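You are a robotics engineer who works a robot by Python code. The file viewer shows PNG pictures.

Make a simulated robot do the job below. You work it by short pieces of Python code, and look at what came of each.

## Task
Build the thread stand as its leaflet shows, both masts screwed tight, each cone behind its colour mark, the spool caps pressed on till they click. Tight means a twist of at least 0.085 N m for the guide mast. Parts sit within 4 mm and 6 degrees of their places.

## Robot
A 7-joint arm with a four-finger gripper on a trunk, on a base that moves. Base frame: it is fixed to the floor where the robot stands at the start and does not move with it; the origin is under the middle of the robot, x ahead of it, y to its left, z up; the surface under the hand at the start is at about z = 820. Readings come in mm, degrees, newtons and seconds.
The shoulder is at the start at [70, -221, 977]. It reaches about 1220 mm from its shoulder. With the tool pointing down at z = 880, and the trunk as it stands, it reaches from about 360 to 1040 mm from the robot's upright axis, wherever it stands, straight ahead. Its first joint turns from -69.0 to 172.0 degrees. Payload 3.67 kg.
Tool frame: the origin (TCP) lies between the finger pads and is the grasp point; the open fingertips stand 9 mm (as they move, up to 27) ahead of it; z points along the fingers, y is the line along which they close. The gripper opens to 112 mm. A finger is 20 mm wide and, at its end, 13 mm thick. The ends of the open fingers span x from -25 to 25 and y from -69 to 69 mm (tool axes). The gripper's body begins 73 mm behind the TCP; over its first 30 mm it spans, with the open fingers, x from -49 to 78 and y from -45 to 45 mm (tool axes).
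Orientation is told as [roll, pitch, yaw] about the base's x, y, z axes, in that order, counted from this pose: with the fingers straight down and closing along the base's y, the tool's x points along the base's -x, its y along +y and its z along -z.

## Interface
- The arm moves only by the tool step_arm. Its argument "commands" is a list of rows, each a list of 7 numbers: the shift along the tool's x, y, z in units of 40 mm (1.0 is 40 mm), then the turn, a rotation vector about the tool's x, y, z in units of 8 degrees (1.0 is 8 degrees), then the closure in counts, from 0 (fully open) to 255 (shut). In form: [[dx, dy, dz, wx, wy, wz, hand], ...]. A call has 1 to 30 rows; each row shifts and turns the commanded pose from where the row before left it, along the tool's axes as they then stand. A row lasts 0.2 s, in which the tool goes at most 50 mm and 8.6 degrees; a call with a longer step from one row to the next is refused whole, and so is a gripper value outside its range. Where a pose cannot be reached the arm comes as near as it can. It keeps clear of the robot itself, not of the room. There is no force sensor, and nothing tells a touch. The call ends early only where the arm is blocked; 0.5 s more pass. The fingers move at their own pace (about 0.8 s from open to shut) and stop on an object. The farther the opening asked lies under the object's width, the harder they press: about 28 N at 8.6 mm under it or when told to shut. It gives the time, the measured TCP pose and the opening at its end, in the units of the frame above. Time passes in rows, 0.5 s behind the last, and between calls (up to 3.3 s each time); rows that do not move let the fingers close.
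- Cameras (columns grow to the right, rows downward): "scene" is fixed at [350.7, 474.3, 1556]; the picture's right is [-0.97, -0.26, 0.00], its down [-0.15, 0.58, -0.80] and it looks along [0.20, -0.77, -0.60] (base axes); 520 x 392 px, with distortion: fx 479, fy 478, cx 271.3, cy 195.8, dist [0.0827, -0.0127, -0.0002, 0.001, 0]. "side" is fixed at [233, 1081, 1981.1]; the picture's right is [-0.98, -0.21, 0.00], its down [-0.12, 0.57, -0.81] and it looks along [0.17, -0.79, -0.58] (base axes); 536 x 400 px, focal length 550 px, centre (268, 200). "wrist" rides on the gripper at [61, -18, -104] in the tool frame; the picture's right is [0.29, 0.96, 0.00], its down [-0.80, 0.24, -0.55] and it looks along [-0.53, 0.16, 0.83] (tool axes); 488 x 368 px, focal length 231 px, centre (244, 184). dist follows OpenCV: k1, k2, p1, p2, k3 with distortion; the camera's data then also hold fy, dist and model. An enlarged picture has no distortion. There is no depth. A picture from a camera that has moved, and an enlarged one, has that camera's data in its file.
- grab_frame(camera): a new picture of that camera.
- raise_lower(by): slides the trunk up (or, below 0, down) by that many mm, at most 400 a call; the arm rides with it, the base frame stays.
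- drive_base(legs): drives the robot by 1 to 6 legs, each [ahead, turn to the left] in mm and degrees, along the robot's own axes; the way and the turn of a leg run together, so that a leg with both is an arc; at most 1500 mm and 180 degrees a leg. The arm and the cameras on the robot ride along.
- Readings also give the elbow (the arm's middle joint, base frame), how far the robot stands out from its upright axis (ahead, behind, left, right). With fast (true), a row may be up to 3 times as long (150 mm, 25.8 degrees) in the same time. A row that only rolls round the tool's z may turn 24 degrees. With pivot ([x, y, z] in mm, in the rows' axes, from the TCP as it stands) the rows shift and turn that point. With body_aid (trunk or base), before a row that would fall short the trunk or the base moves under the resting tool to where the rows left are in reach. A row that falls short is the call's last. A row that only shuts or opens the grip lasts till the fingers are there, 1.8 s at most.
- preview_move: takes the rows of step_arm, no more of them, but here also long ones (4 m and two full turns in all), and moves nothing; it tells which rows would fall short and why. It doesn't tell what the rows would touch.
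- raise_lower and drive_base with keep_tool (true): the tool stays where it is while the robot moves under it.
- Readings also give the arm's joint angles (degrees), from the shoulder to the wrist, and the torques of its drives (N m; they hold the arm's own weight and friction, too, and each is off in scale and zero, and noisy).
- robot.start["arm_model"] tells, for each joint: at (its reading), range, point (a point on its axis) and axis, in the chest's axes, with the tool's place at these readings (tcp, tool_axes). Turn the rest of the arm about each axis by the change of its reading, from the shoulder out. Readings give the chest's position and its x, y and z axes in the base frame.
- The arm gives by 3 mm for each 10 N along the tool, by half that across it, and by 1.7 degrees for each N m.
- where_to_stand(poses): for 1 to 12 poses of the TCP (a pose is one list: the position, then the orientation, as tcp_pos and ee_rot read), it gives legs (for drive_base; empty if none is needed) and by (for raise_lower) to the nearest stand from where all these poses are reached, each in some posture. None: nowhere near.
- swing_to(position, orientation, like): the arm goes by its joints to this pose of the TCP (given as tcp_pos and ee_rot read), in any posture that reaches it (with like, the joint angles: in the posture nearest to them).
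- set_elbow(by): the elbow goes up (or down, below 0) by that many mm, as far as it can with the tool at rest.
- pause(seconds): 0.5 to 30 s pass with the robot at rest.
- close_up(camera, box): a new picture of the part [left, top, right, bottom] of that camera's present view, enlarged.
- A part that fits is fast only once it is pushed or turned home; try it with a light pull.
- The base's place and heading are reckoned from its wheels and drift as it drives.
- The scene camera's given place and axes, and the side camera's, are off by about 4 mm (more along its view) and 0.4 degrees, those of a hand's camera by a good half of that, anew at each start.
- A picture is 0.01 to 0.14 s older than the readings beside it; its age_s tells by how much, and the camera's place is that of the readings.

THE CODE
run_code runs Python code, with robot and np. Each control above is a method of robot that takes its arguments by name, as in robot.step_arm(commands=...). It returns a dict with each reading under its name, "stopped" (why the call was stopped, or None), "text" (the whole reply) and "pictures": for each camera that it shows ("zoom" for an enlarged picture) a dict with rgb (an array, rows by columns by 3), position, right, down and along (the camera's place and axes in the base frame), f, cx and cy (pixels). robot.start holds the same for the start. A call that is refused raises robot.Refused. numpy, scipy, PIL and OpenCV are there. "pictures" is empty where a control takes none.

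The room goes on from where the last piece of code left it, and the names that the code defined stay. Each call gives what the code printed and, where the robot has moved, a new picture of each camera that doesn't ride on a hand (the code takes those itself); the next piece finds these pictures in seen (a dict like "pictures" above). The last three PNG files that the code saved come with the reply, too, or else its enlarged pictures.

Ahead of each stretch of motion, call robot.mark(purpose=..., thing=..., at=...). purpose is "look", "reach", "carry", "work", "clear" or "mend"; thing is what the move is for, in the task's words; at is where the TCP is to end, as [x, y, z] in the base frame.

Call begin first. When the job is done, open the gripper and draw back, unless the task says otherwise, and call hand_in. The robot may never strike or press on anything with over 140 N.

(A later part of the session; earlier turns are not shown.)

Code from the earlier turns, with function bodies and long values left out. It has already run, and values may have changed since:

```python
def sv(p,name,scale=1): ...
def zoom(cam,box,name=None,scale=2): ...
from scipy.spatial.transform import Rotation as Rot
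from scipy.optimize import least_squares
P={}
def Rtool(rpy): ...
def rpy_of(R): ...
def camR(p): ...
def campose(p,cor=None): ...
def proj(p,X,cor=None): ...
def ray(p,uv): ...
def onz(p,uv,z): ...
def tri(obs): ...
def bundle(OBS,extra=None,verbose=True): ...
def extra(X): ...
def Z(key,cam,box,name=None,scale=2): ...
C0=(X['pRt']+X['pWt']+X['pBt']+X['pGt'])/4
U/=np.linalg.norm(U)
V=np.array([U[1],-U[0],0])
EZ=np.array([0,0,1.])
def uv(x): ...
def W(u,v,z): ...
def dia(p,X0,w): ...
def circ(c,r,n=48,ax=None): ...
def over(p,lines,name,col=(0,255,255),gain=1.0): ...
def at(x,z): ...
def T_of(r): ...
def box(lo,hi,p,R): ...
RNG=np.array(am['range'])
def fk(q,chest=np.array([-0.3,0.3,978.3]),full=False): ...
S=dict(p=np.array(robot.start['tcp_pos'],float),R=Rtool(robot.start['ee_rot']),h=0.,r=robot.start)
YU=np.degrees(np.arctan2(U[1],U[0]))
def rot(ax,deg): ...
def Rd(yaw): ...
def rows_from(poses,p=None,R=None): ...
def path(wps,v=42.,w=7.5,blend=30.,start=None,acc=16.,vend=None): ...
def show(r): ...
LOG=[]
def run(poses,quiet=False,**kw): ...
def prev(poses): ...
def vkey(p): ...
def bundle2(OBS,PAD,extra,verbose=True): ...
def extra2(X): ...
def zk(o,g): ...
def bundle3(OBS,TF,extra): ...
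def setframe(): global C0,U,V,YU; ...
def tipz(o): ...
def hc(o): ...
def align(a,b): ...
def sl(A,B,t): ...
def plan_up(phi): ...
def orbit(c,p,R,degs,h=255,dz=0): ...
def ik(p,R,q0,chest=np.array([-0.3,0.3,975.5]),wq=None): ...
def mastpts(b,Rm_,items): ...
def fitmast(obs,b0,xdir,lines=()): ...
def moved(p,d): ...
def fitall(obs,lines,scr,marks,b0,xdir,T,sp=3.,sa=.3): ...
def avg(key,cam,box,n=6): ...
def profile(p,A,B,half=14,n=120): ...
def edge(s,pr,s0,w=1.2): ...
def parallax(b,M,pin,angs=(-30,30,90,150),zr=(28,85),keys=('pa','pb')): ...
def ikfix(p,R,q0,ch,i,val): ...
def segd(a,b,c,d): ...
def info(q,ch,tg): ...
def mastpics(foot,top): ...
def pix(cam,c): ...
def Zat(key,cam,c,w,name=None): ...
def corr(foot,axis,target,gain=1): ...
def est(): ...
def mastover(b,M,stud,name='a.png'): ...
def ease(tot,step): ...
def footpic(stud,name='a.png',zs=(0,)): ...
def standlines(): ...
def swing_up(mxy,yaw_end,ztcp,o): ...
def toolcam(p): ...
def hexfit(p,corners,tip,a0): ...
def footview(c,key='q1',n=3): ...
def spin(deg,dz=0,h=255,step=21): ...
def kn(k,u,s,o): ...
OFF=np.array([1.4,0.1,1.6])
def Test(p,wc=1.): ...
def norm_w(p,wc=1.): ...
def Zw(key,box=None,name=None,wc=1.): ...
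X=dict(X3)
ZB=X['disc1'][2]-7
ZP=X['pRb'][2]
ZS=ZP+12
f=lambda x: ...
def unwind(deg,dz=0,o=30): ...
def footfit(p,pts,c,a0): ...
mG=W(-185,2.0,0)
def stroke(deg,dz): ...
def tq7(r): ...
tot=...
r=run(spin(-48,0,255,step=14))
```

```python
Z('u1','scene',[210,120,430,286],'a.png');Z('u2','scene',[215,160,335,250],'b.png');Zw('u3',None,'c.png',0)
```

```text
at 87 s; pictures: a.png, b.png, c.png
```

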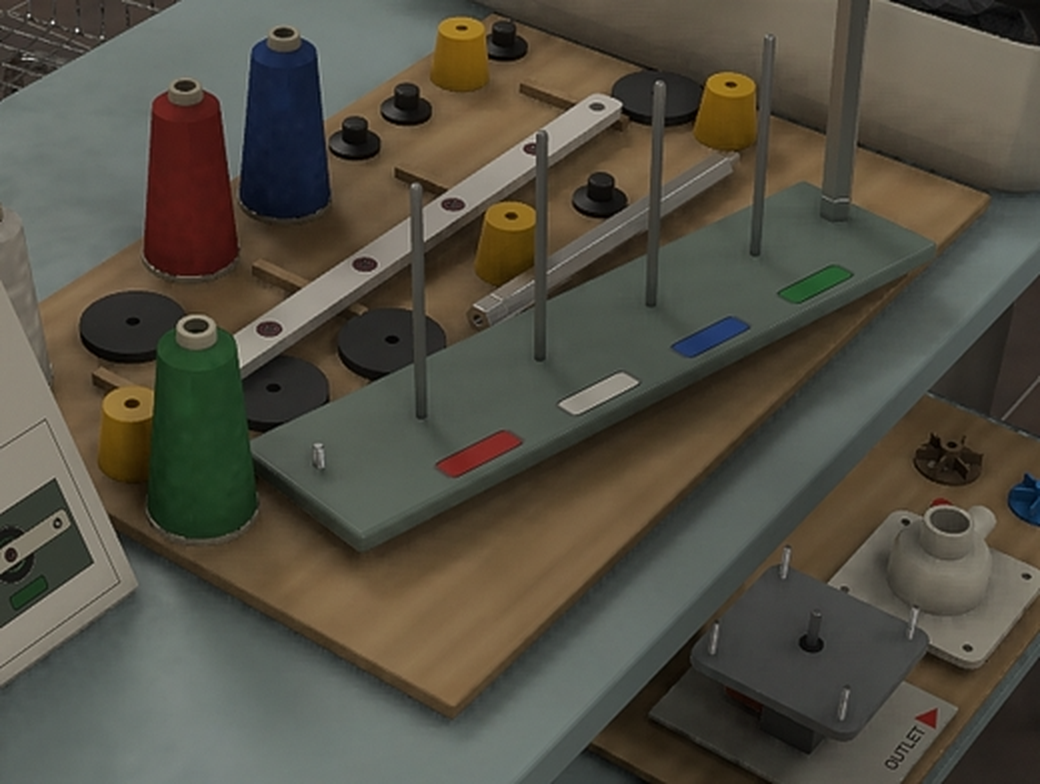

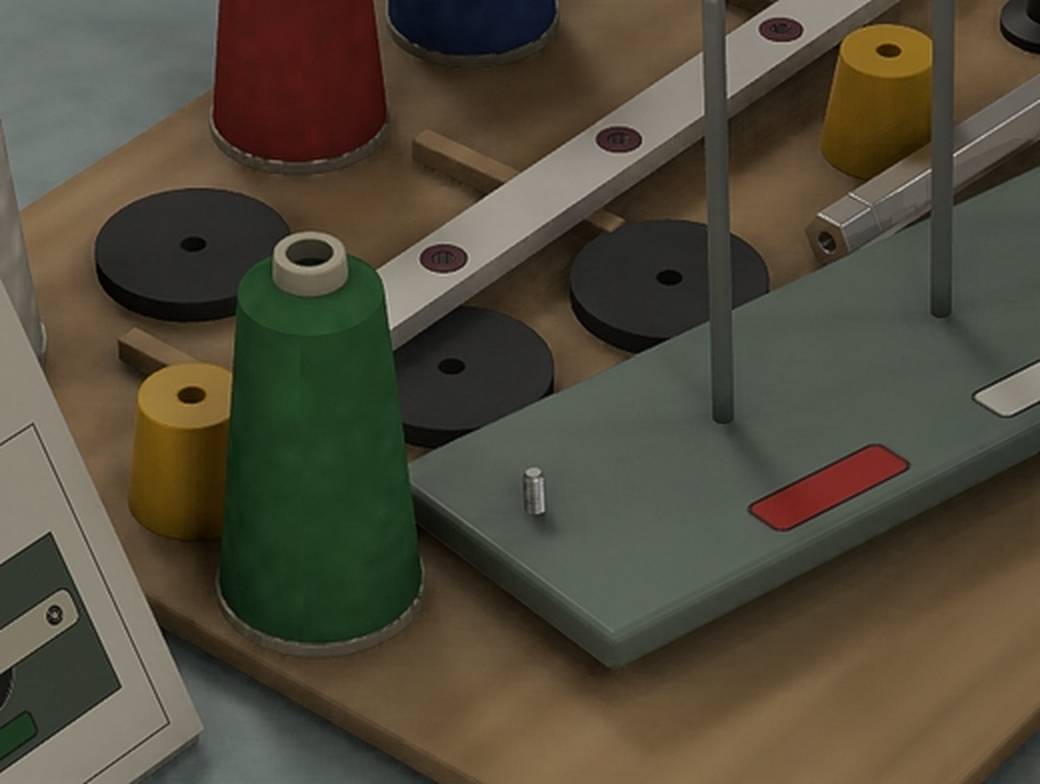

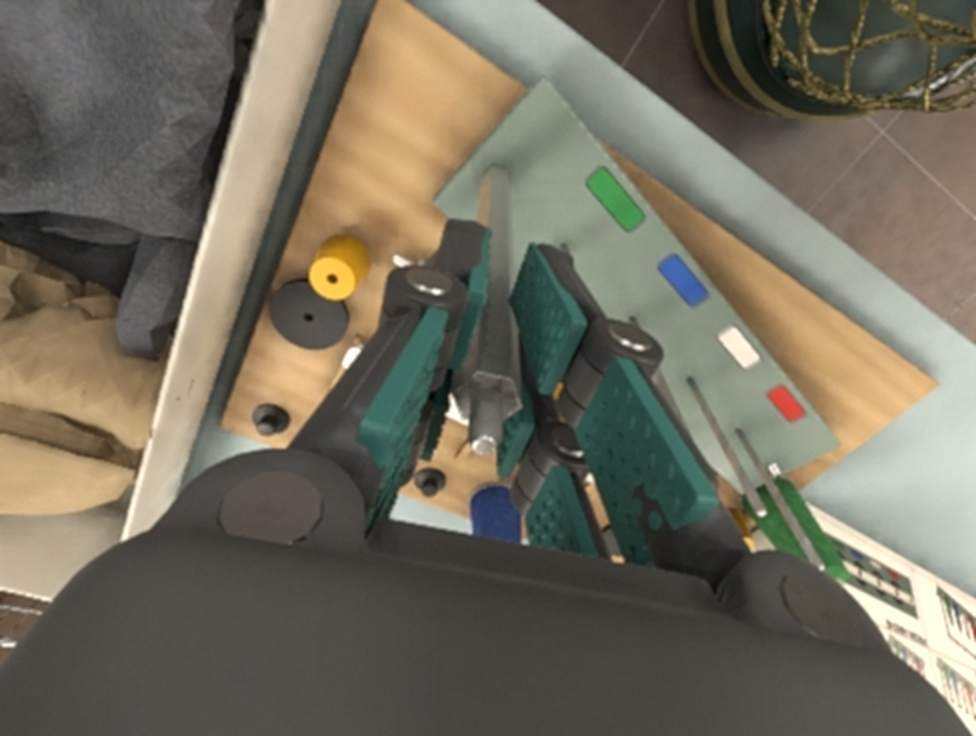

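```python
robot.mark(purpose='mend',thing='stand base (let it settle)',at=[float(v) for v in S['p']])
r=run([(S['p'],S['R'],hc(o)) for o in (10,13,16,19,23,28,36,44)])
Z('u1','scene',[210,120,430,286],'a.png');Z('u2','scene',[215,160,335,250],'b.png');Zw('u3',None,'c.png')
```

```text
t 89.2 uvz [-186.04    1.97 1050.6 ] rpy [0.3, 0.2, -11.3] open 44.2 err [ 0.09  0.58 -0.48] aerr [ 0.33  0.14 -0.3 ] 
 q [144.3, -6.2, -83.3, 115.3, 38.4, -71.1, -85.1] tq [29.43, -14.63, -10.46, -13.95, -0.15, 0.05, 0.2] chest z 982.3 stop None
at 89 s; pictures: scene, side, a.png, b.png, c.png
```

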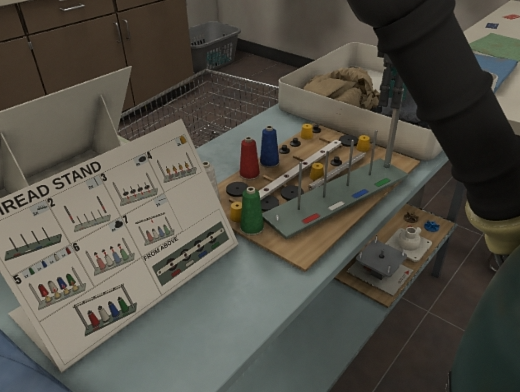

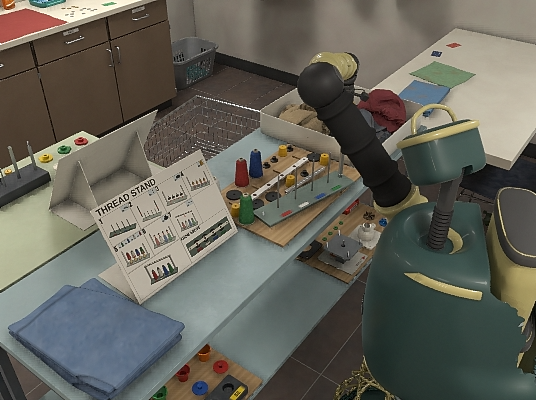

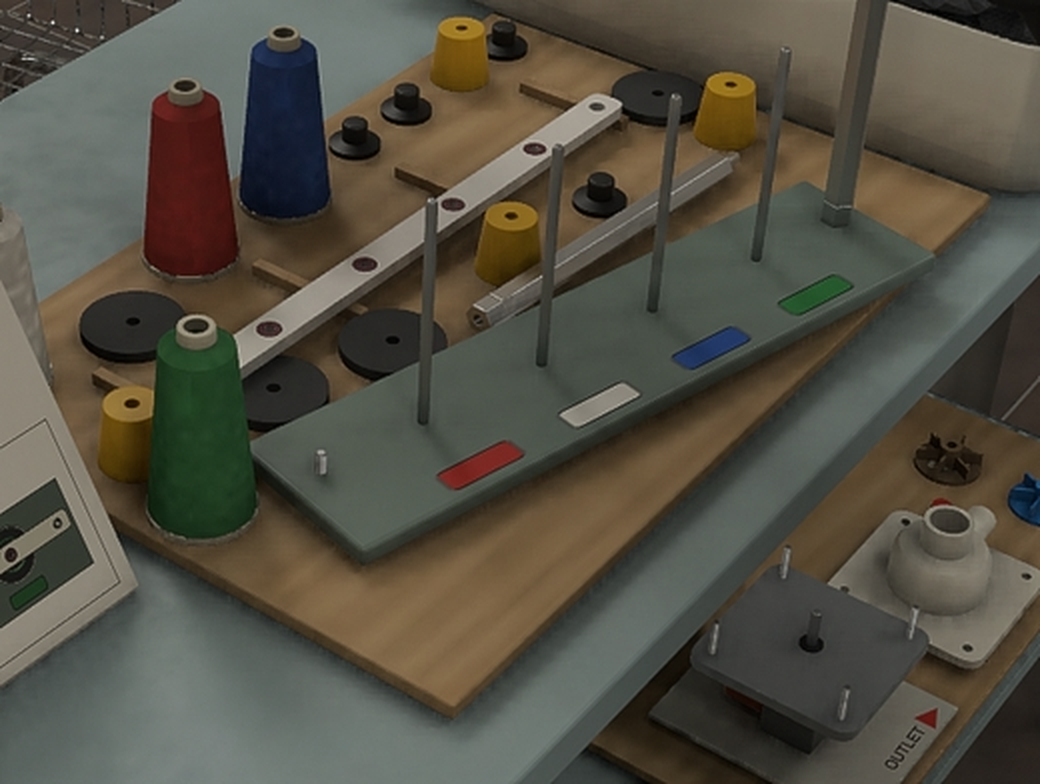

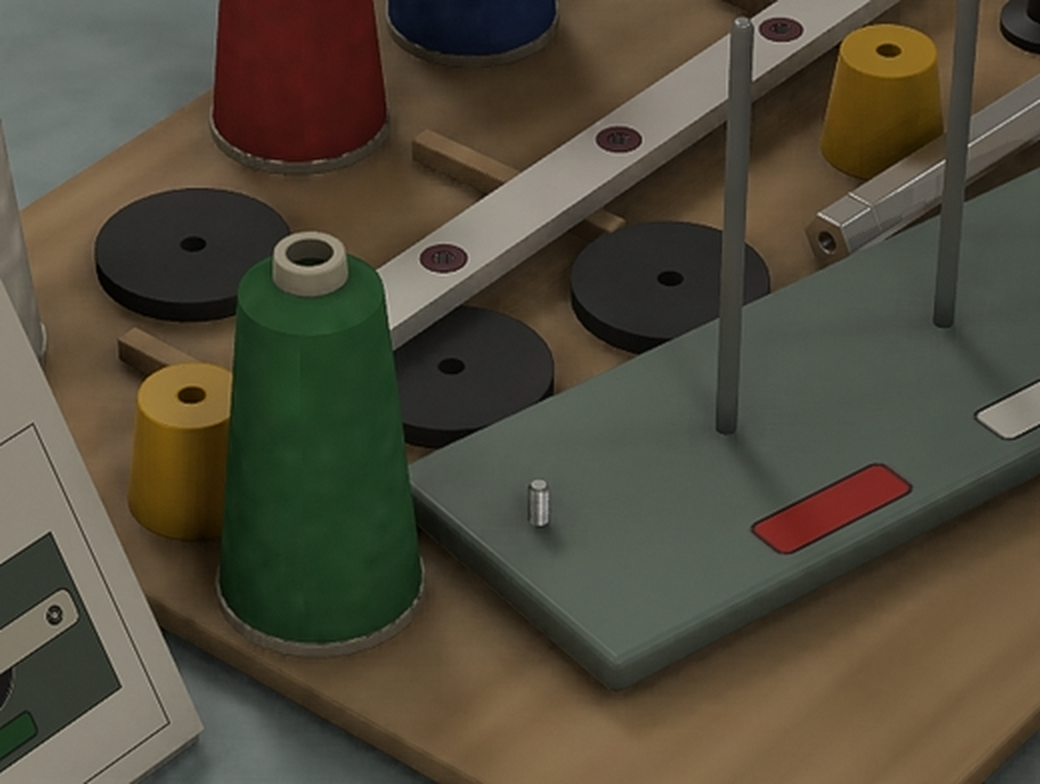

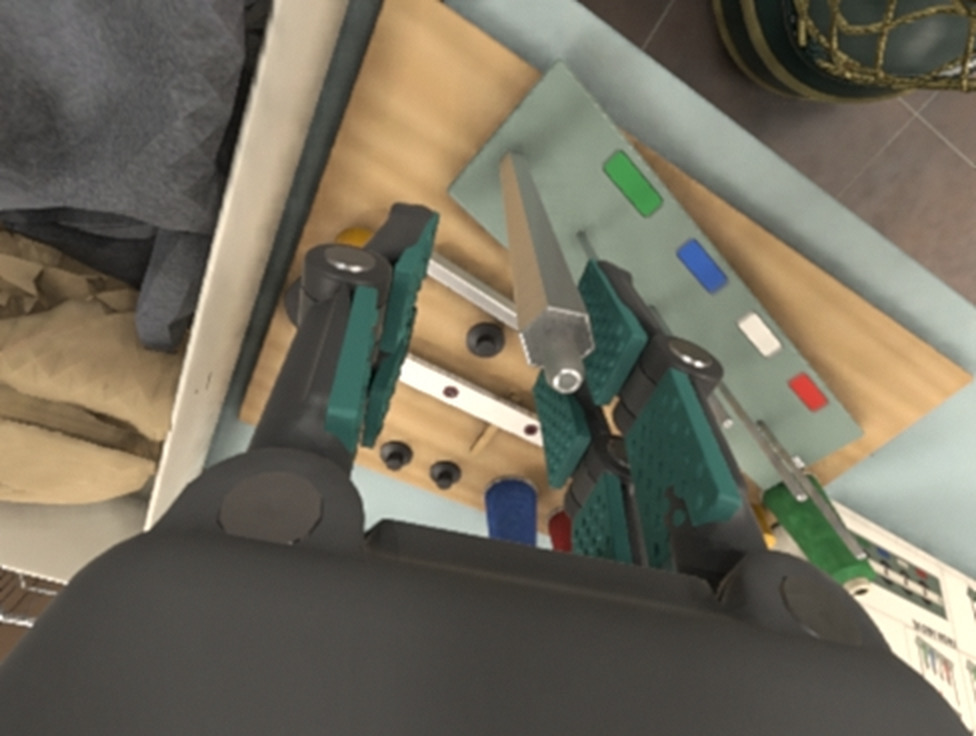

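```python
ZT=X['pRt'][2]
p=P['u1']
for n,t,b_ in [('R',(431,201),(423,421)),('W',(559,147),(542,362)),('B',(676,96),(652,309)),('G',(785,49),(757,258))]:
    print(n,uv(onz(p,t,ZT)),uv(onz(p,b_,ZP)))
p=P['u2']
print('stud',uv(onz(p,(539,484),ZS)),'pin',uv(onz(p,(743,22),ZT)),uv(onz(p,(726,428),ZP)))
for n,u,z in [('disc1',(451,366),ZB+7),('disc2',(670,278),ZB+7),('disc3',(193,244),ZB+7),('green',(310,251),X['blue'][2]),('yA',(192,394),X['yB'][2]),('yC',(888,50),X['yB'][2]),('e1',(444,258),X['e1'][2]),('e2',(619,139),X['e1'][2]),('e3',(781,29),X['e1'][2])]:
    x=onz(p,u,z);print(n,uv(x),uv(x)-uv(X[n]));X[n]=x
print('mast hole',uv(onz(p,(826,243),ZB+8)))
print('mast top',hexfit(Zw('n2',[220,120,380,240],'a.png'),[(-90,(120,300)),(-30,(380,345))],(411,562),0) if False else '')
```

```text
R [117.94  57.52 977.19] [116.99  57.6  845.36]
W [ 39.82  37.77 977.19] [ 38.06  38.8  845.36]
B [-38.14  19.27 977.19] [-38.72  19.47 845.36]
G [-115.47    0.54  977.19] [-117.14    0.01  845.36]
stud [180.12  73.1  857.36] pin [117.05  57.5  977.19] [117.21  57.5  845.36]
disc1 [135.89 139.82 838.38] [-5.71 47.79  0.  ]
disc2 [ 63.45 117.01 838.38] [-4.12 24.89  0.01]
disc3 [137.87 236.35 838.38] [-0.94  1.65 -0.03]
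green [225.13 111.27 941.49] [ 8.93 13.34  0.  ]
yA [217.35 162.79 866.37] [-0.81  2.52  0.  ]
yC [-39.84 113.44 866.37] [-0.67  1.47 -0.1 ]
e1 [106.55 166.47 847.39] [-0.92  8.32  0.  ]
e2 [ 26.51 164.3  847.39] [-0.89  6.16 -0.08]
e3 [-53.54 162.08 847.39] [-1.12  3.93 -0.18]
mast hole [ 21.94  91.04 839.38]
mast top
at 89 s; pictures: none, as the robot has not moved
```

```python
def cmd(p): return p-OFF
pinR=W(117.1,57.5,0);pinG=W(-116.5,0.2,0);dU=(pinR-pinG)/np.linalg.norm(pinR-pinG);yw=np.degrees(np.arctan2(dU[1],dU[0]));print(yw)
R1=Rd(yw);pg=at(pinR+15*dU,915)
ps=path([(cmd(W(-182,-8,1075)),S['R'],hc(44),20,12),(cmd(W(-178,-8,1128)),Rd(-5),hc(44),35,20),(cmd(at(pg,1030)),R1,hc(26),45,25),(cmd(pg),R1,hc(26),30)])
print(len(ps));prev(ps)
robot.mark(purpose='mend',thing='stand base',at=[float(v) for v in pg])
r=run(ps);print(uv(np.array(r['elbow'])))
Zw('u3',None,'c.png');Zat('u4','scene',at(pg,920),60,'b.png')
```

```text
52.19387457777822
16
every row is in reach
t 93.3 uvz [130.64  60.3  913.7 ] rpy [-0.1, 0.1, 52.2] open 26.0 err [-0.37  0.47  0.3 ] aerr [-0.14 -0.02  0.01] 
 q [161.0, -9.2, -29.9, 126.7, 25.1, -43.6, -97.3] tq [31.11, -4.54, -4.35, -12.36, -0.04, 0.06, 0.26] chest z 982.1 stop None
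[ 245.53 -276.12 1459.4 ]
at 93 s; pictures: scene, side, c.png, b.png
```

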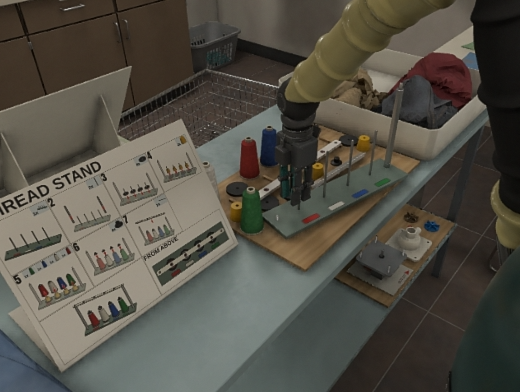

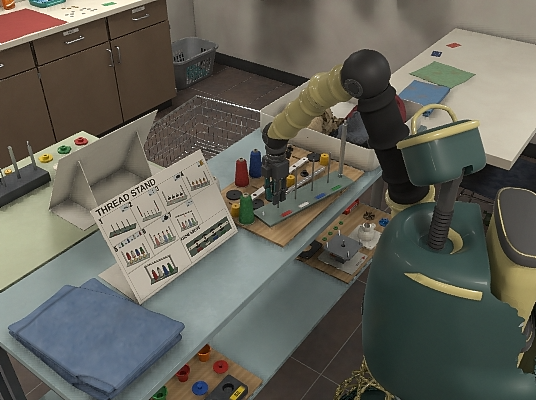

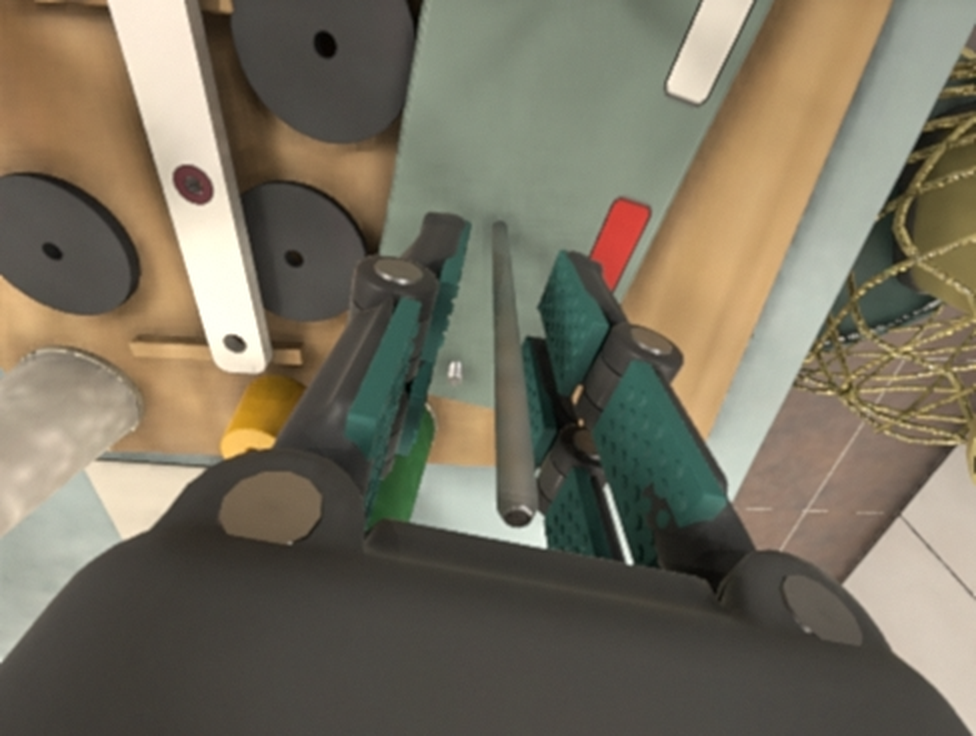

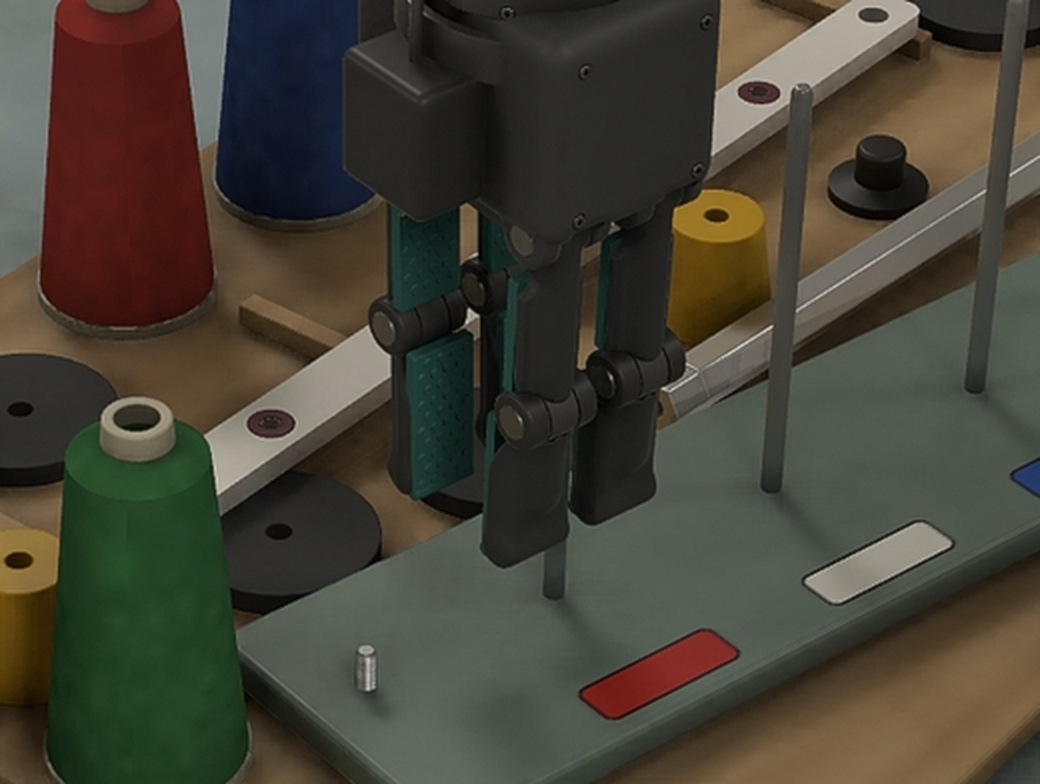

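```python
ps=[(S['p'],S['R'],255)]+orbit(pinG-OFF,S['p'],S['R'],ease(13.8,2.2))
robot.mark(purpose='mend',thing='stand base',at=[float(v) for v in ps[-1][0]])
r=run(ps)
Z('u1','scene',[260,100,430,265],'a.png');Zw('u3',None,'c.png',0)
```

```text
t 96.2 uvz [142.63   2.95 914.3 ] rpy [-0.8, -0.3, 66.1] open 6.0 err [4.26 4.07 0.9 ] aerr [-0.05 -0.85  0.1 ] 
 q [167.9, -8.5, -25.8, 134.2, 21.0, -39.5, -106.5] tq [24.46, -3.1, -4.81, -5.42, -1.33, -2.32, 0.42] chest z 982.9 stop None
at 96 s; pictures: scene, side, a.png, c.png
```

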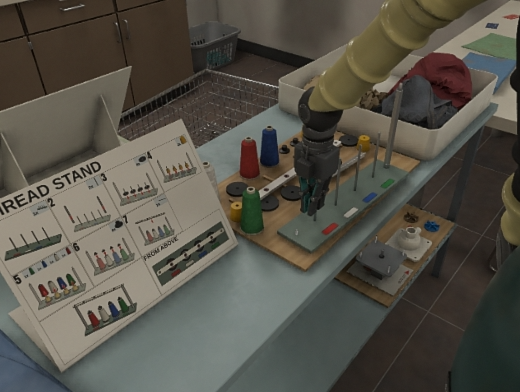

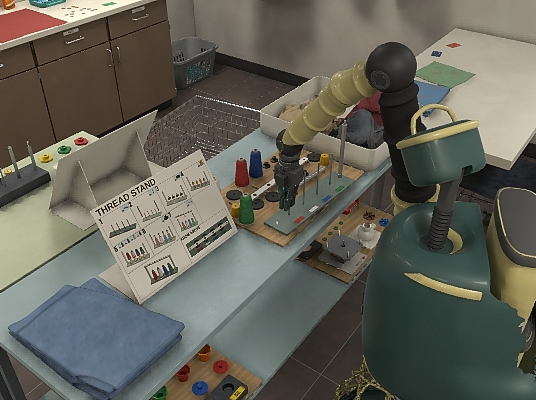

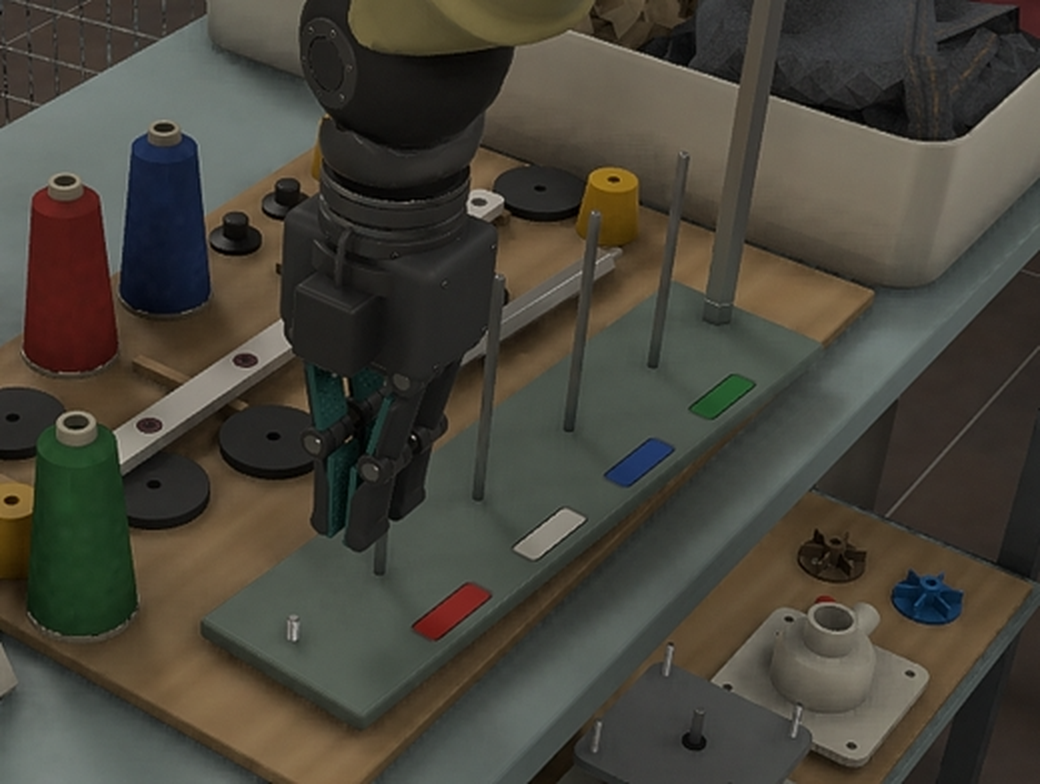

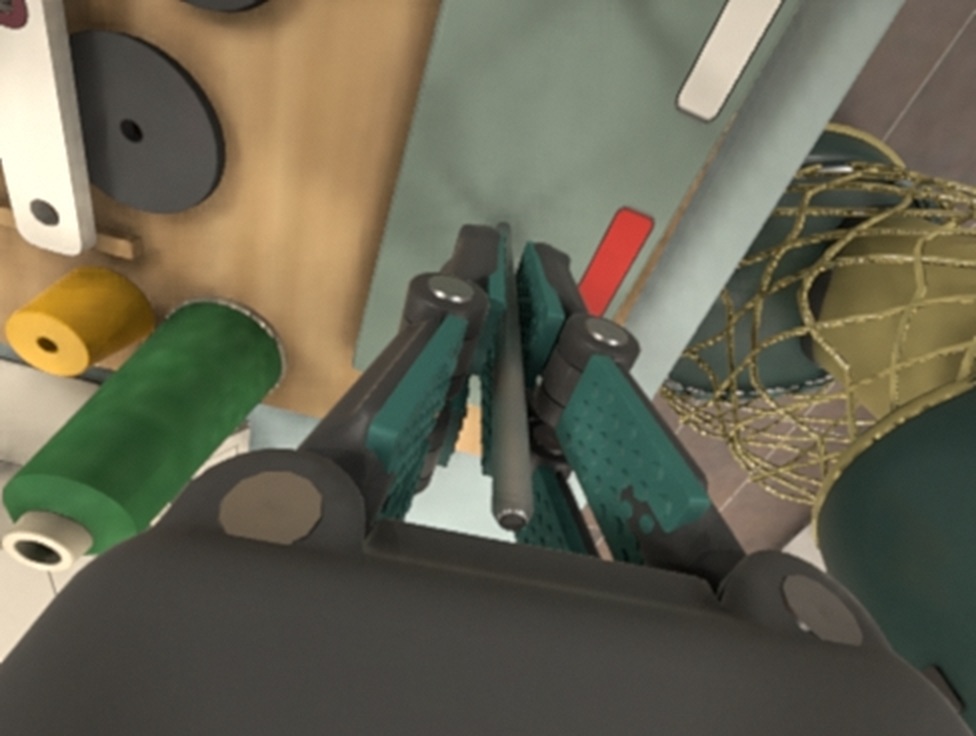

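```python
p1=S['p']+3.3*U+3.3*V
robot.mark(purpose='clear',thing='stand base',at=[float(v) for v in p1+100*EZ])
ps=[(p1,S['R'],255),(p1,S['R'],hc(24))]
ps+=path([(p1+105*EZ,S['R'],hc(24),40,25),(cmd(W(-20,70,1035)),Rd(66),hc(26),45,50),(cmd(W(-168,70,985)),Rd(66),hc(26),40,30),(cmd(W(-170,70,925)),Rd(66),hc(26),25)],start=ps[-1])
for p,R,h in ps: print(np.round(uv(p)),end=' ')
prev(ps)
```

```text
[142.   2. 913.] [142.   2. 913.] [142.   2. 923.] [142.   2. 949.] [142.   2. 987.] [ 131.    7. 1017.] [  92.   22. 1023.] [  51.   39. 1027.] [  10.   56. 1030.] [ -30.   66. 1027.] [ -67.   69. 1018.] [-105.   69. 1005.] [-142.   69.  992.] [-163.   69.  976.] [-170.   69.  956.] [-170.   69.  933.] [-171.   69.  923.] would fall short: row 5, 6 (row 5: the arm would meet the robot's body; short by 12.0 mm and 0.0 degrees; another posture of the arm reaches the last pose; with body_aid the robot looks for a place from which the rows are in reach)
at 96 s; pictures: scene, side
```

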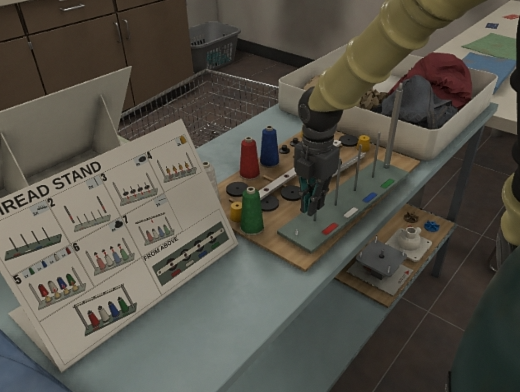

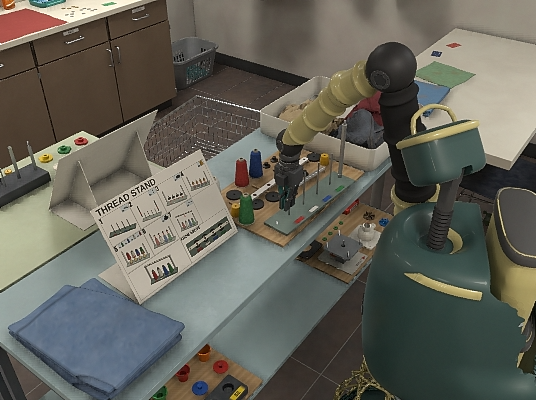

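```python
robot.mark(purpose='clear',thing='stand base',at=[float(v) for v in p1+190*EZ])
run([(p1,S['R'],255),(p1,S['R'],hc(26))])
r=robot.raise_lower(by=190);S['r']=r;S['p']=S['p']+190*EZ;LOG.append((S['p'],S['R'],S['h'],{k:v for k,v in r.items() if k!='pictures'}));show(r);print(uv(np.array(r['elbow'])))
Zw('u3',None,'c.png');Z('u1','scene',[270,125,410,255],'a.png');Zw('u5',[100,0,340,180],'b.png')
```

```text
t 96.9 uvz [141.49   2.36 914.7 ] rpy [0.2, -0.1, 66.2] open 25.8 err [-0.17  0.18  1.3 ] aerr [0.17 0.14 0.21] 
 q [167.1, -9.2, -26.0, 133.7, 21.5, -40.8, -106.9] tq [25.25, -3.42, -3.86, -12.67, -0.15, -0.07, 0.26] chest z 982.5 stop None
t 99.9 uvz [ 142.6     3.62 1101.9 ] rpy [0.4, -0.1, 66.0] open 25.8 err [ 0.93  1.44 -1.5 ] aerr [0.25 0.32 0.01] 
 q [167.2, -9.2, -26.1, 133.6, 21.5, -41.0, -106.8] tq [25.81, -3.2, -3.33, -12.47, -0.13, -0.03, 0.27] chest z 1171.7 stop None
[ 227.06 -322.95 1666.4 ]
at 100 s; pictures: scene, side, c.png, a.png, b.png
```

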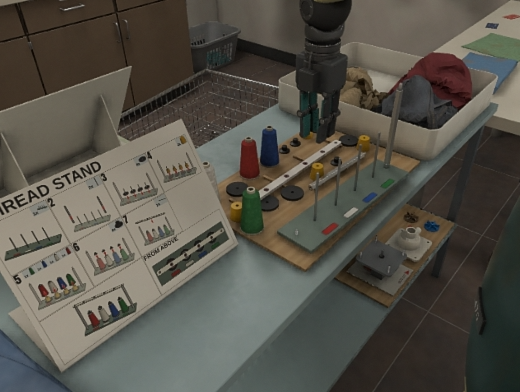

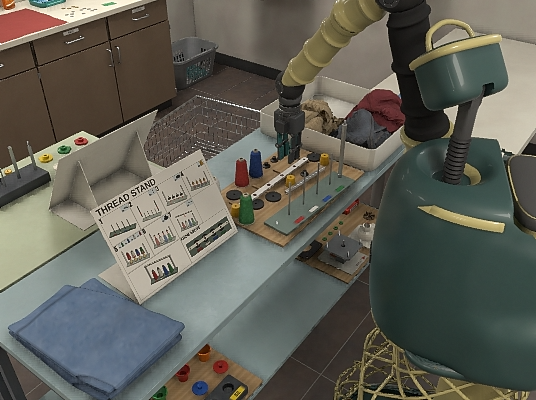

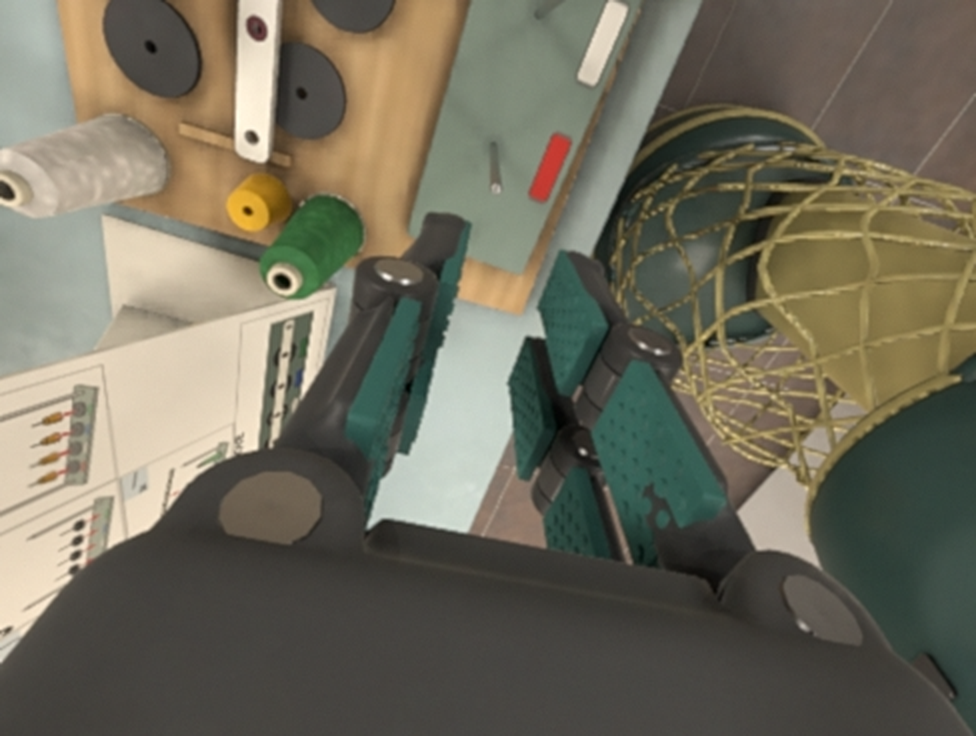

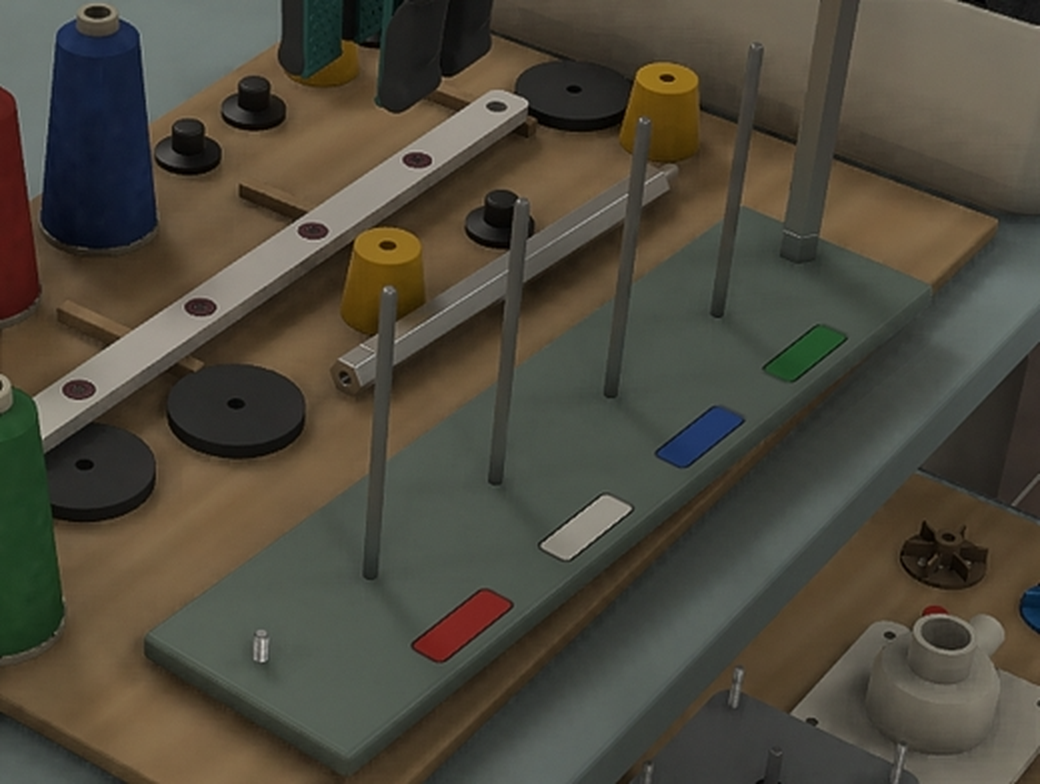

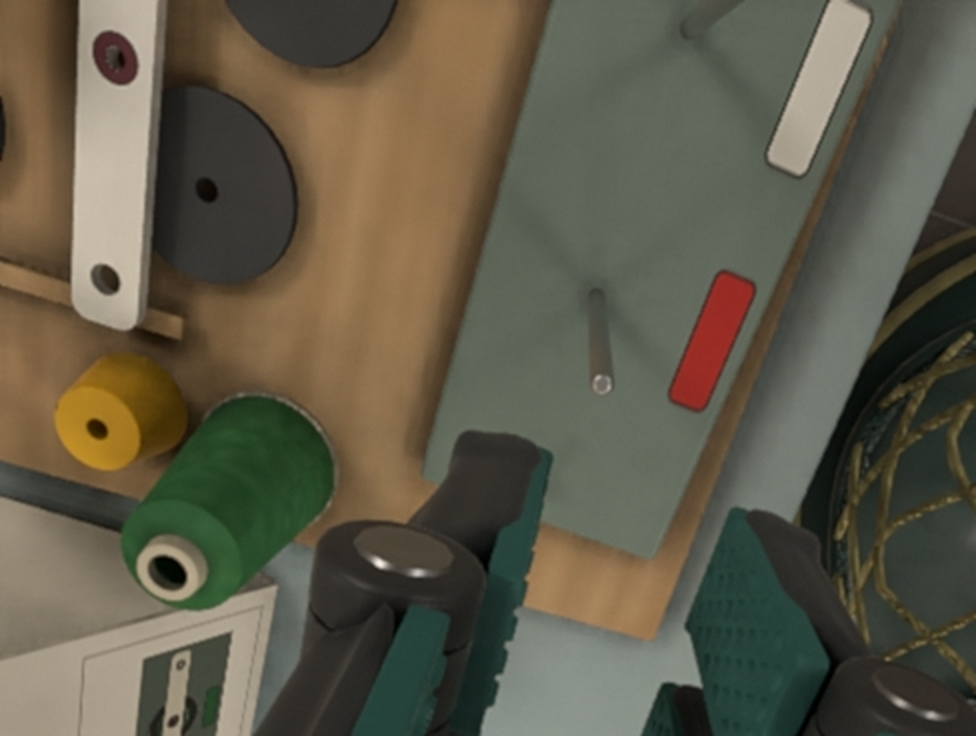

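```python
def fitstand(obs):
    us=dict(R=120,W=40,B=-40,G=-120,sR=185,sG=-185)
    def pt(x,n): return C0+x[0]*U+x[1]*V+us[n]*(np.cos(x[2])*U+np.sin(x[2])*V)
    f=lambda x:np.concatenate([(proj(p,at(pt(x,n),z))-u) for p,n,z,u in obs])
    s=least_squares(f,[0,0,0]);print('stand u,v,deg',s.x[:2],np.degrees(s.x[2]),np.round(s.fun,1))
    ST={n:pt(s.x,n) for n in us};ST['d']=(ST['R']-ST['G'])/240;ST['yaw']=np.degrees(np.arctan2(ST['d'][1],ST['d'][0]));return ST
p=P['u1']
ST=fitstand([(p,'R',ZT,(389,289)),(p,'W',ZT,(522,201)),(p,'B',ZT,(644,120)),(p,'G',ZT,(756,46)),(p,'sR',ZS,(261,633)),(P['u5'],'R',ZT,(602,383))])
print({n:uv(ST[n])[:2] for n in ('R','G','sR','sG')},ST['yaw'])
for n,u,z in [('disc1',(206,189),ZB+7),('green',(169,571),X['blue'][2]),('yA',(97,428),X['yB'][2]),('e1',(115,57),X['e1'][2]),('bh1',(105,279),X['e1'][2])]:
    x=onz(P['u5'],u,z);print(n,uv(x),uv(x)-uv(X[n]))
print('white',uv(onz(P['u3'],(7,190),X['blue'][2])),uv(X['white']),'leaf BR',uv(onz(P['u5'],(277,587),821)))
o1,d1=ray(P['u3'],(0,376));o2,d2=ray(P['u3'],(335,290));nn=np.cross(d1,d2);o3,d3=ray(P['g4'],(282,239));lt=o3+d3*((o1-o3)@nn)/(d3@nn);print('leaflet top corner',uv(lt))
print('mast2 hole',uv(onz(p,(345,378),ZB+8)),'tip',uv(onz(p,(673,172),ZB+8)))
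def jac(q,ch):
    a,B=fk(q,ch);J=np.zeros((6,7))
    for i in range(7):
        e=np.zeros(7);e[i]=.01;a2,B2=fk(q+e,ch);J[:3,i]=(a2-a)/.01;J[3:,i]=np.degrees(Rot.from_matrix(B2@B.T).as_rotvec())/.01*4
    return a,B,J
def simarm(poses,q,ch,w):
    q=np.array(q,float);out=[]
    for p,R,h in poses:
        for it in range(2):
            a,B,J=jac(q,ch);e=np.concatenate([p-a,np.degrees(Rot.from_matrix(R@B.T).as_rotvec())*4]);Wi=1/np.array(w,float)
            for _ in range(3):
                dq=Wi*(J.T@np.linalg.solve((J*Wi)@J.T+1e-4*np.eye(6),e));bad=((q+dq>RNG[:,1])&(dq>0))|((q+dq<RNG[:,0])&(dq<0))
                if not bad.any(): break
                Wi=np.where(bad,1e-7,Wi)
            q=q+dq
        out.append(q.copy())
    return out
ch0=np.array([0,0,982.]);qa=np.array([168.0,0.6,-64.5,114.8,12.3,-60.4,-139.1]);a,B=fk(qa,ch0)
sp=[(a,rot(EZ,-d)@B,0) for d in np.arange(15,346,15)]
for w in ([1]*7,[2,2,1,1,1,1,1],[4,4,2,2,1,1,1],[1,1,1,1,2,2,2]):
    o=simarm(sp,qa,ch0,w);print(w,np.round(o[11]),np.round(o[-1]))
print('real [125 -6 -100 115 53 -87 0] [109 -1 -113 115 63 -102 155]')
```

```text
stand u,v,deg [ 8.06 -3.18] 3.6861022452480428 [-0.3 -0.4  0.  -0.8  0.1 -0.7  0.4 -1.1 -0.2 -1.1  0.5  1.2]
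{'R': array([127.81,   4.54]), 'G': array([-111.69,  -10.89]), 'sR': array([192.68,   8.72]), 'sG': array([-176.56,  -15.07])} 62.28980608417542
disc1 [135.26 140.43 838.38] [-0.63  0.61  0.  ]
green [224.59 111.   941.49] [-0.54 -0.28  0.  ]
yA [217.01 163.23 866.37] [-0.33  0.44  0.  ]
e1 [106.18 167.08 847.39] [-0.37  0.61  0.  ]
bh1 [171.35 169.   847.39] [-0.83 11.56  0.  ]
white [213.59 259.29 941.49] [215.37 259.12 941.49] leaf BR [284.11 104.54 821.  ]
leaflet top corner [ 272.94  255.11 1081.88]
mast2 hole [ 21.24  91.04 839.38] tip [-210.71   67.08  839.38]
[1, 1, 1, 1, 1, 1, 1] [ 125.   -6. -100.  115.   53.  -86.    0.] [  98.    5. -121.  115.   68. -114.  150.]
[2, 2, 1, 1, 1, 1, 1] [133.  -7. -93. 115.  48. -79.   6.] [ 109.   -1. -112.  115.   62. -101.  156.]
[4, 4, 2, 2, 1, 1, 1] [144.  -7. -84. 115.  39. -71.  15.] [126.  -6. -99. 115.  52. -85. 166.]
[1, 1, 1, 1, 2, 2, 2] [ 115.   -3. -108.  115.   59.  -95.   -6.] [ 100.    4. -120.  115.   67. -112.  150.]
real [125 -6 -100 115 53 -87 0] [109 -1 -113 115 63 -102 155]
at 100 s; pictures: none, as the robot has not moved
```

```python
Nh=W(21.5,91.2,ZB+8);Ntip=W(-210.7,67.2,ZB+8);m=(Ntip-Nh)/np.linalg.norm(Ntip-Nh);Vm=np.array([-m[1],m[0],0]);yaw=np.degrees(np.arctan2(-m[1],-m[0]))
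def grasp2(Nh,m):
    Vm=np.array([-m[1],m[0],0]);yaw=np.degrees(np.arctan2(-m[1],-m[0]))
    Rp=rot(Vm,3)@Rd(yaw);mp=Nh+m*195;pg=mp-Rp[:,2]*21.4;return pg,Rp,Vm
pg,Rp,Vm=grasp2(Nh,m);print('low corner',(pg+Rp@[25,0,26.6])[2]-ZB,uv(pg))
bl=Rp.T@(Nh-pg);al=Rp.T@m
sR=at(ST['sR'],ZS)
ch=np.array(S['r']['chest position']);q0=S['r']['joint angles']
app=path([(W(-60,75,1060),Rd(yaw),hc(26),45,60),(pg+95*EZ+6*V,Rp,hc(26),40,30),(pg+45*EZ,Rp,hc(26),25)])
o=simarm(app+[(pg,Rp,0)],q0,ch,[1]*7);qg=o[-1];pts=fk(qg,ch,True)[2];print(np.round(qg),uv(pts[3]))
mtop=at(ST['sG'],1081)
for qq in o: 
    pts=fk(qq,ch,True)[2];print(round(min(segd(pts[3],pts[5],mtop,mtop-200*EZ),999)),end=' ')
print()
def plan2(phi,start):
    Rv=rot(Vm,-90)@Rp;Rv=align(Rv@al,EZ)@Rv;Rv=rot(EZ,phi+YU-yaw)@Rv;pe=sR+9*EZ-Rv@bl
    wps=[(pg+50*EZ+3*V,Rp,255,25),(W(20,72,1040),sl(Rp,Rv,.5),255,42,60),(pe+18*EZ+38*V-8*U,Rv,255,38,30),(pe,Rv,255,15)]
    return path(wps,w=7,start=start),Rv,pe
for phi in (-10,0,10,20):
    ps,Rv,pe=plan2(phi,(pg,Rp,255));o=simarm(ps,qg,ch,[1]*7);print(phi,*info(o[-1],ch,sR),'min q2',round(min(x[1] for x in o)),'min q6',round(min(x[5] for x in o)))
print([np.round(uv(p+R@bl)).tolist() for p,R,h in ps])
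```

```text
low corner 1.4987275132025388 [-173.58   71.04  860.75]
[ 150.   33.  -45.  117.   11.  -21. -124.] [ -80.49  -93.34 1522.53]
393 372 340 307 278 248 219 187 157 135 118 103 97 80 
-10 [136. -23.  -4. 116. -38. -89. -26.] elbow [ 434. -186. 1493.] LOS [165, 175] min q2 -23 min q6 -89
0 [139. -23.   0. 121. -46. -85. -23.] elbow [ 431. -201. 1507.] LOS [135, 143] min q2 -23 min q6 -85
10 [141. -23.   4. 125. -54. -82. -18.] elbow [ 426. -214. 1520.] LOS [100, 107] min q2 -23 min q6 -82
20 [143. -23.   8. 130. -63. -79. -13.] elbow [ 422. -226. 1531.] LOS [63, 68] min q2 -23 min q6 -79
[[21.0, 92.0, 849.0], [22.0, 93.0, 871.0], [28.0, 93.0, 885.0], [48.0, 89.0, 886.0], [70.0, 85.0, 884.0], [90.0, 81.0, 882.0], [108.0, 77.0, 881.0], [123.0, 75.0, 882.0], [136.0, 72.0, 883.0], [146.0, 69.0, 882.0], [154.0, 65.0, 878.0], [161.0, 61.0, 874.0], [166.0, 57.0, 872.0], [171.0, 54.0, 871.0], [175.0, 51.0, 873.0], [179.0, 49.0, 877.0], [183.0, 47.0, 881.0], [186.0, 40.0, 880.0], [188.0, 30.0, 876.0], [191.0, 17.0, 870.0], [193.0, 9.0, 866.0]]
at 100 s; pictures: none, as the robot has not moved
```

```python
def simarm2(poses,q,ch,mode,par,sub=2):
    q=np.array(q,float);out=[];pp,RR=fk(q,ch)
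    for p1_,R1_,h in poses:
        for t in np.arange(1,sub+1)/sub:
            p=pp+(p1_-pp)*t;R=sl(RR,R1_,t)
            for it in range(2):
                a,B,J=jac(q,ch);e=np.concatenate([p-a,np.degrees(Rot.from_matrix(R@B.T).as_rotvec())*4]);Wi=np.ones(7);z=np.zeros(7)
                lo,hi=RNG[:,0],RNG[:,1]
                dq=J.T@np.linalg.solve(J@J.T+1e-4*np.eye(6),e)
                if mode=='wln':
                    dH=np.degrees((hi-lo)**2*(2*q-hi-lo)/(4*np.maximum(hi-q,.3)**2*np.maximum(q-lo,.3)**2));Wi=1/(1+par*abs(dH)*(dH*dq>0))
                if mode=='marg' and it==0:
                    z=par[1]*(np.maximum(0,lo+par[0]-q)-np.maximum(0,q-hi+par[0]))
                if mode=='mid' and it==0: z=par*((lo+hi)/2-q)
                for _ in range(3):
                    dq=z+Wi*(J.T@np.linalg.solve((J*Wi)@J.T+1e-4*np.eye(6),e-J@z));bad=((q+dq>hi)&(dq>0))|((q+dq<lo)&(dq<0))
                    if not bad.any(): break
                    Wi=np.where(bad,1e-7,Wi);z=np.where(bad,0,z)
                q=q+dq
        pp,RR=p1_,R1_;out.append(q.copy())
    return out
pg0,Rp0=LOG[2][0],LOG[2][1];pe0,Rv1=LOG[3][0],LOG[3][1]
up1=path([(pg0+50*EZ,Rp0,255,25),(W(-205,150,1040),sl(Rp0,Rv1,.55),255,40,60),(pe0+22*EZ+25*V,Rv1,255,35,30),(pe0,Rv1,255,15)],w=7,start=(pg0,Rp0,255))
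for mode,par in [('n',0),('wln',1),('wln',.3),('marg',(20,.2)),('marg',(35,.1)),('mid',.005)]:
    o=simarm2(up1,LOG[2][3]['joint angles'],np.array([0,0,977.]),mode,par);o2=simarm2(sp,qa,ch0,mode,par)
    print(mode,par,np.round(o[-1]),np.round(o2[11]),np.round(o2[-1]))
print('real',LOG[3][3]['joint angles'],'[125 -6 -100 115 53 -87 0] [109 -1 -113 115 63 -102 155]')
```

```text
n 0 [135. -23. -62. 127. -44. -44. -62.] [126.  -6. -99. 115.  53. -86.   0.] [  98.    5. -121.  115.   68. -113.  150.]
wln 1 [145. -17. -51. 127. -56. -53. -52.] [136.  -7. -91. 115.  45. -77.   8.] [ 110.   -2. -112.  115.   61. -100.  156.]
wln 0.3 [139. -21. -58. 127. -48. -47. -58.] [130.  -7. -96. 115.  50. -82.   3.] [ 108.   -0. -114.  115.   63. -103.  155.]
marg (20, 0.2) [136. -23. -61. 127. -44. -44. -62.] [ 123.   -6. -102.  115.   54.  -88.   -1.] [ 103.    2. -117.  115.   65. -108.  152.]
marg (35, 0.1) [135. -23. -62. 127. -44. -44. -62.] [ 122.   -5. -102.  115.   55.  -89.   -2.] [ 104.    1. -117.  115.   65. -107.  153.]
mid 0.005 [135. -23. -62. 127. -44. -44. -62.] [129.  -6. -97. 115.  51. -83.   3.] [ 103.    2. -118.  115.   65. -108.  152.]
real [80.0, -23.5, -118.0, 126.8, 45.2, -45.3, -145.3] [125 -6 -100 115 53 -87 0] [109 -1 -113 115 63 -102 155]
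at 100 s; pictures: none, as the robot has not moved
```

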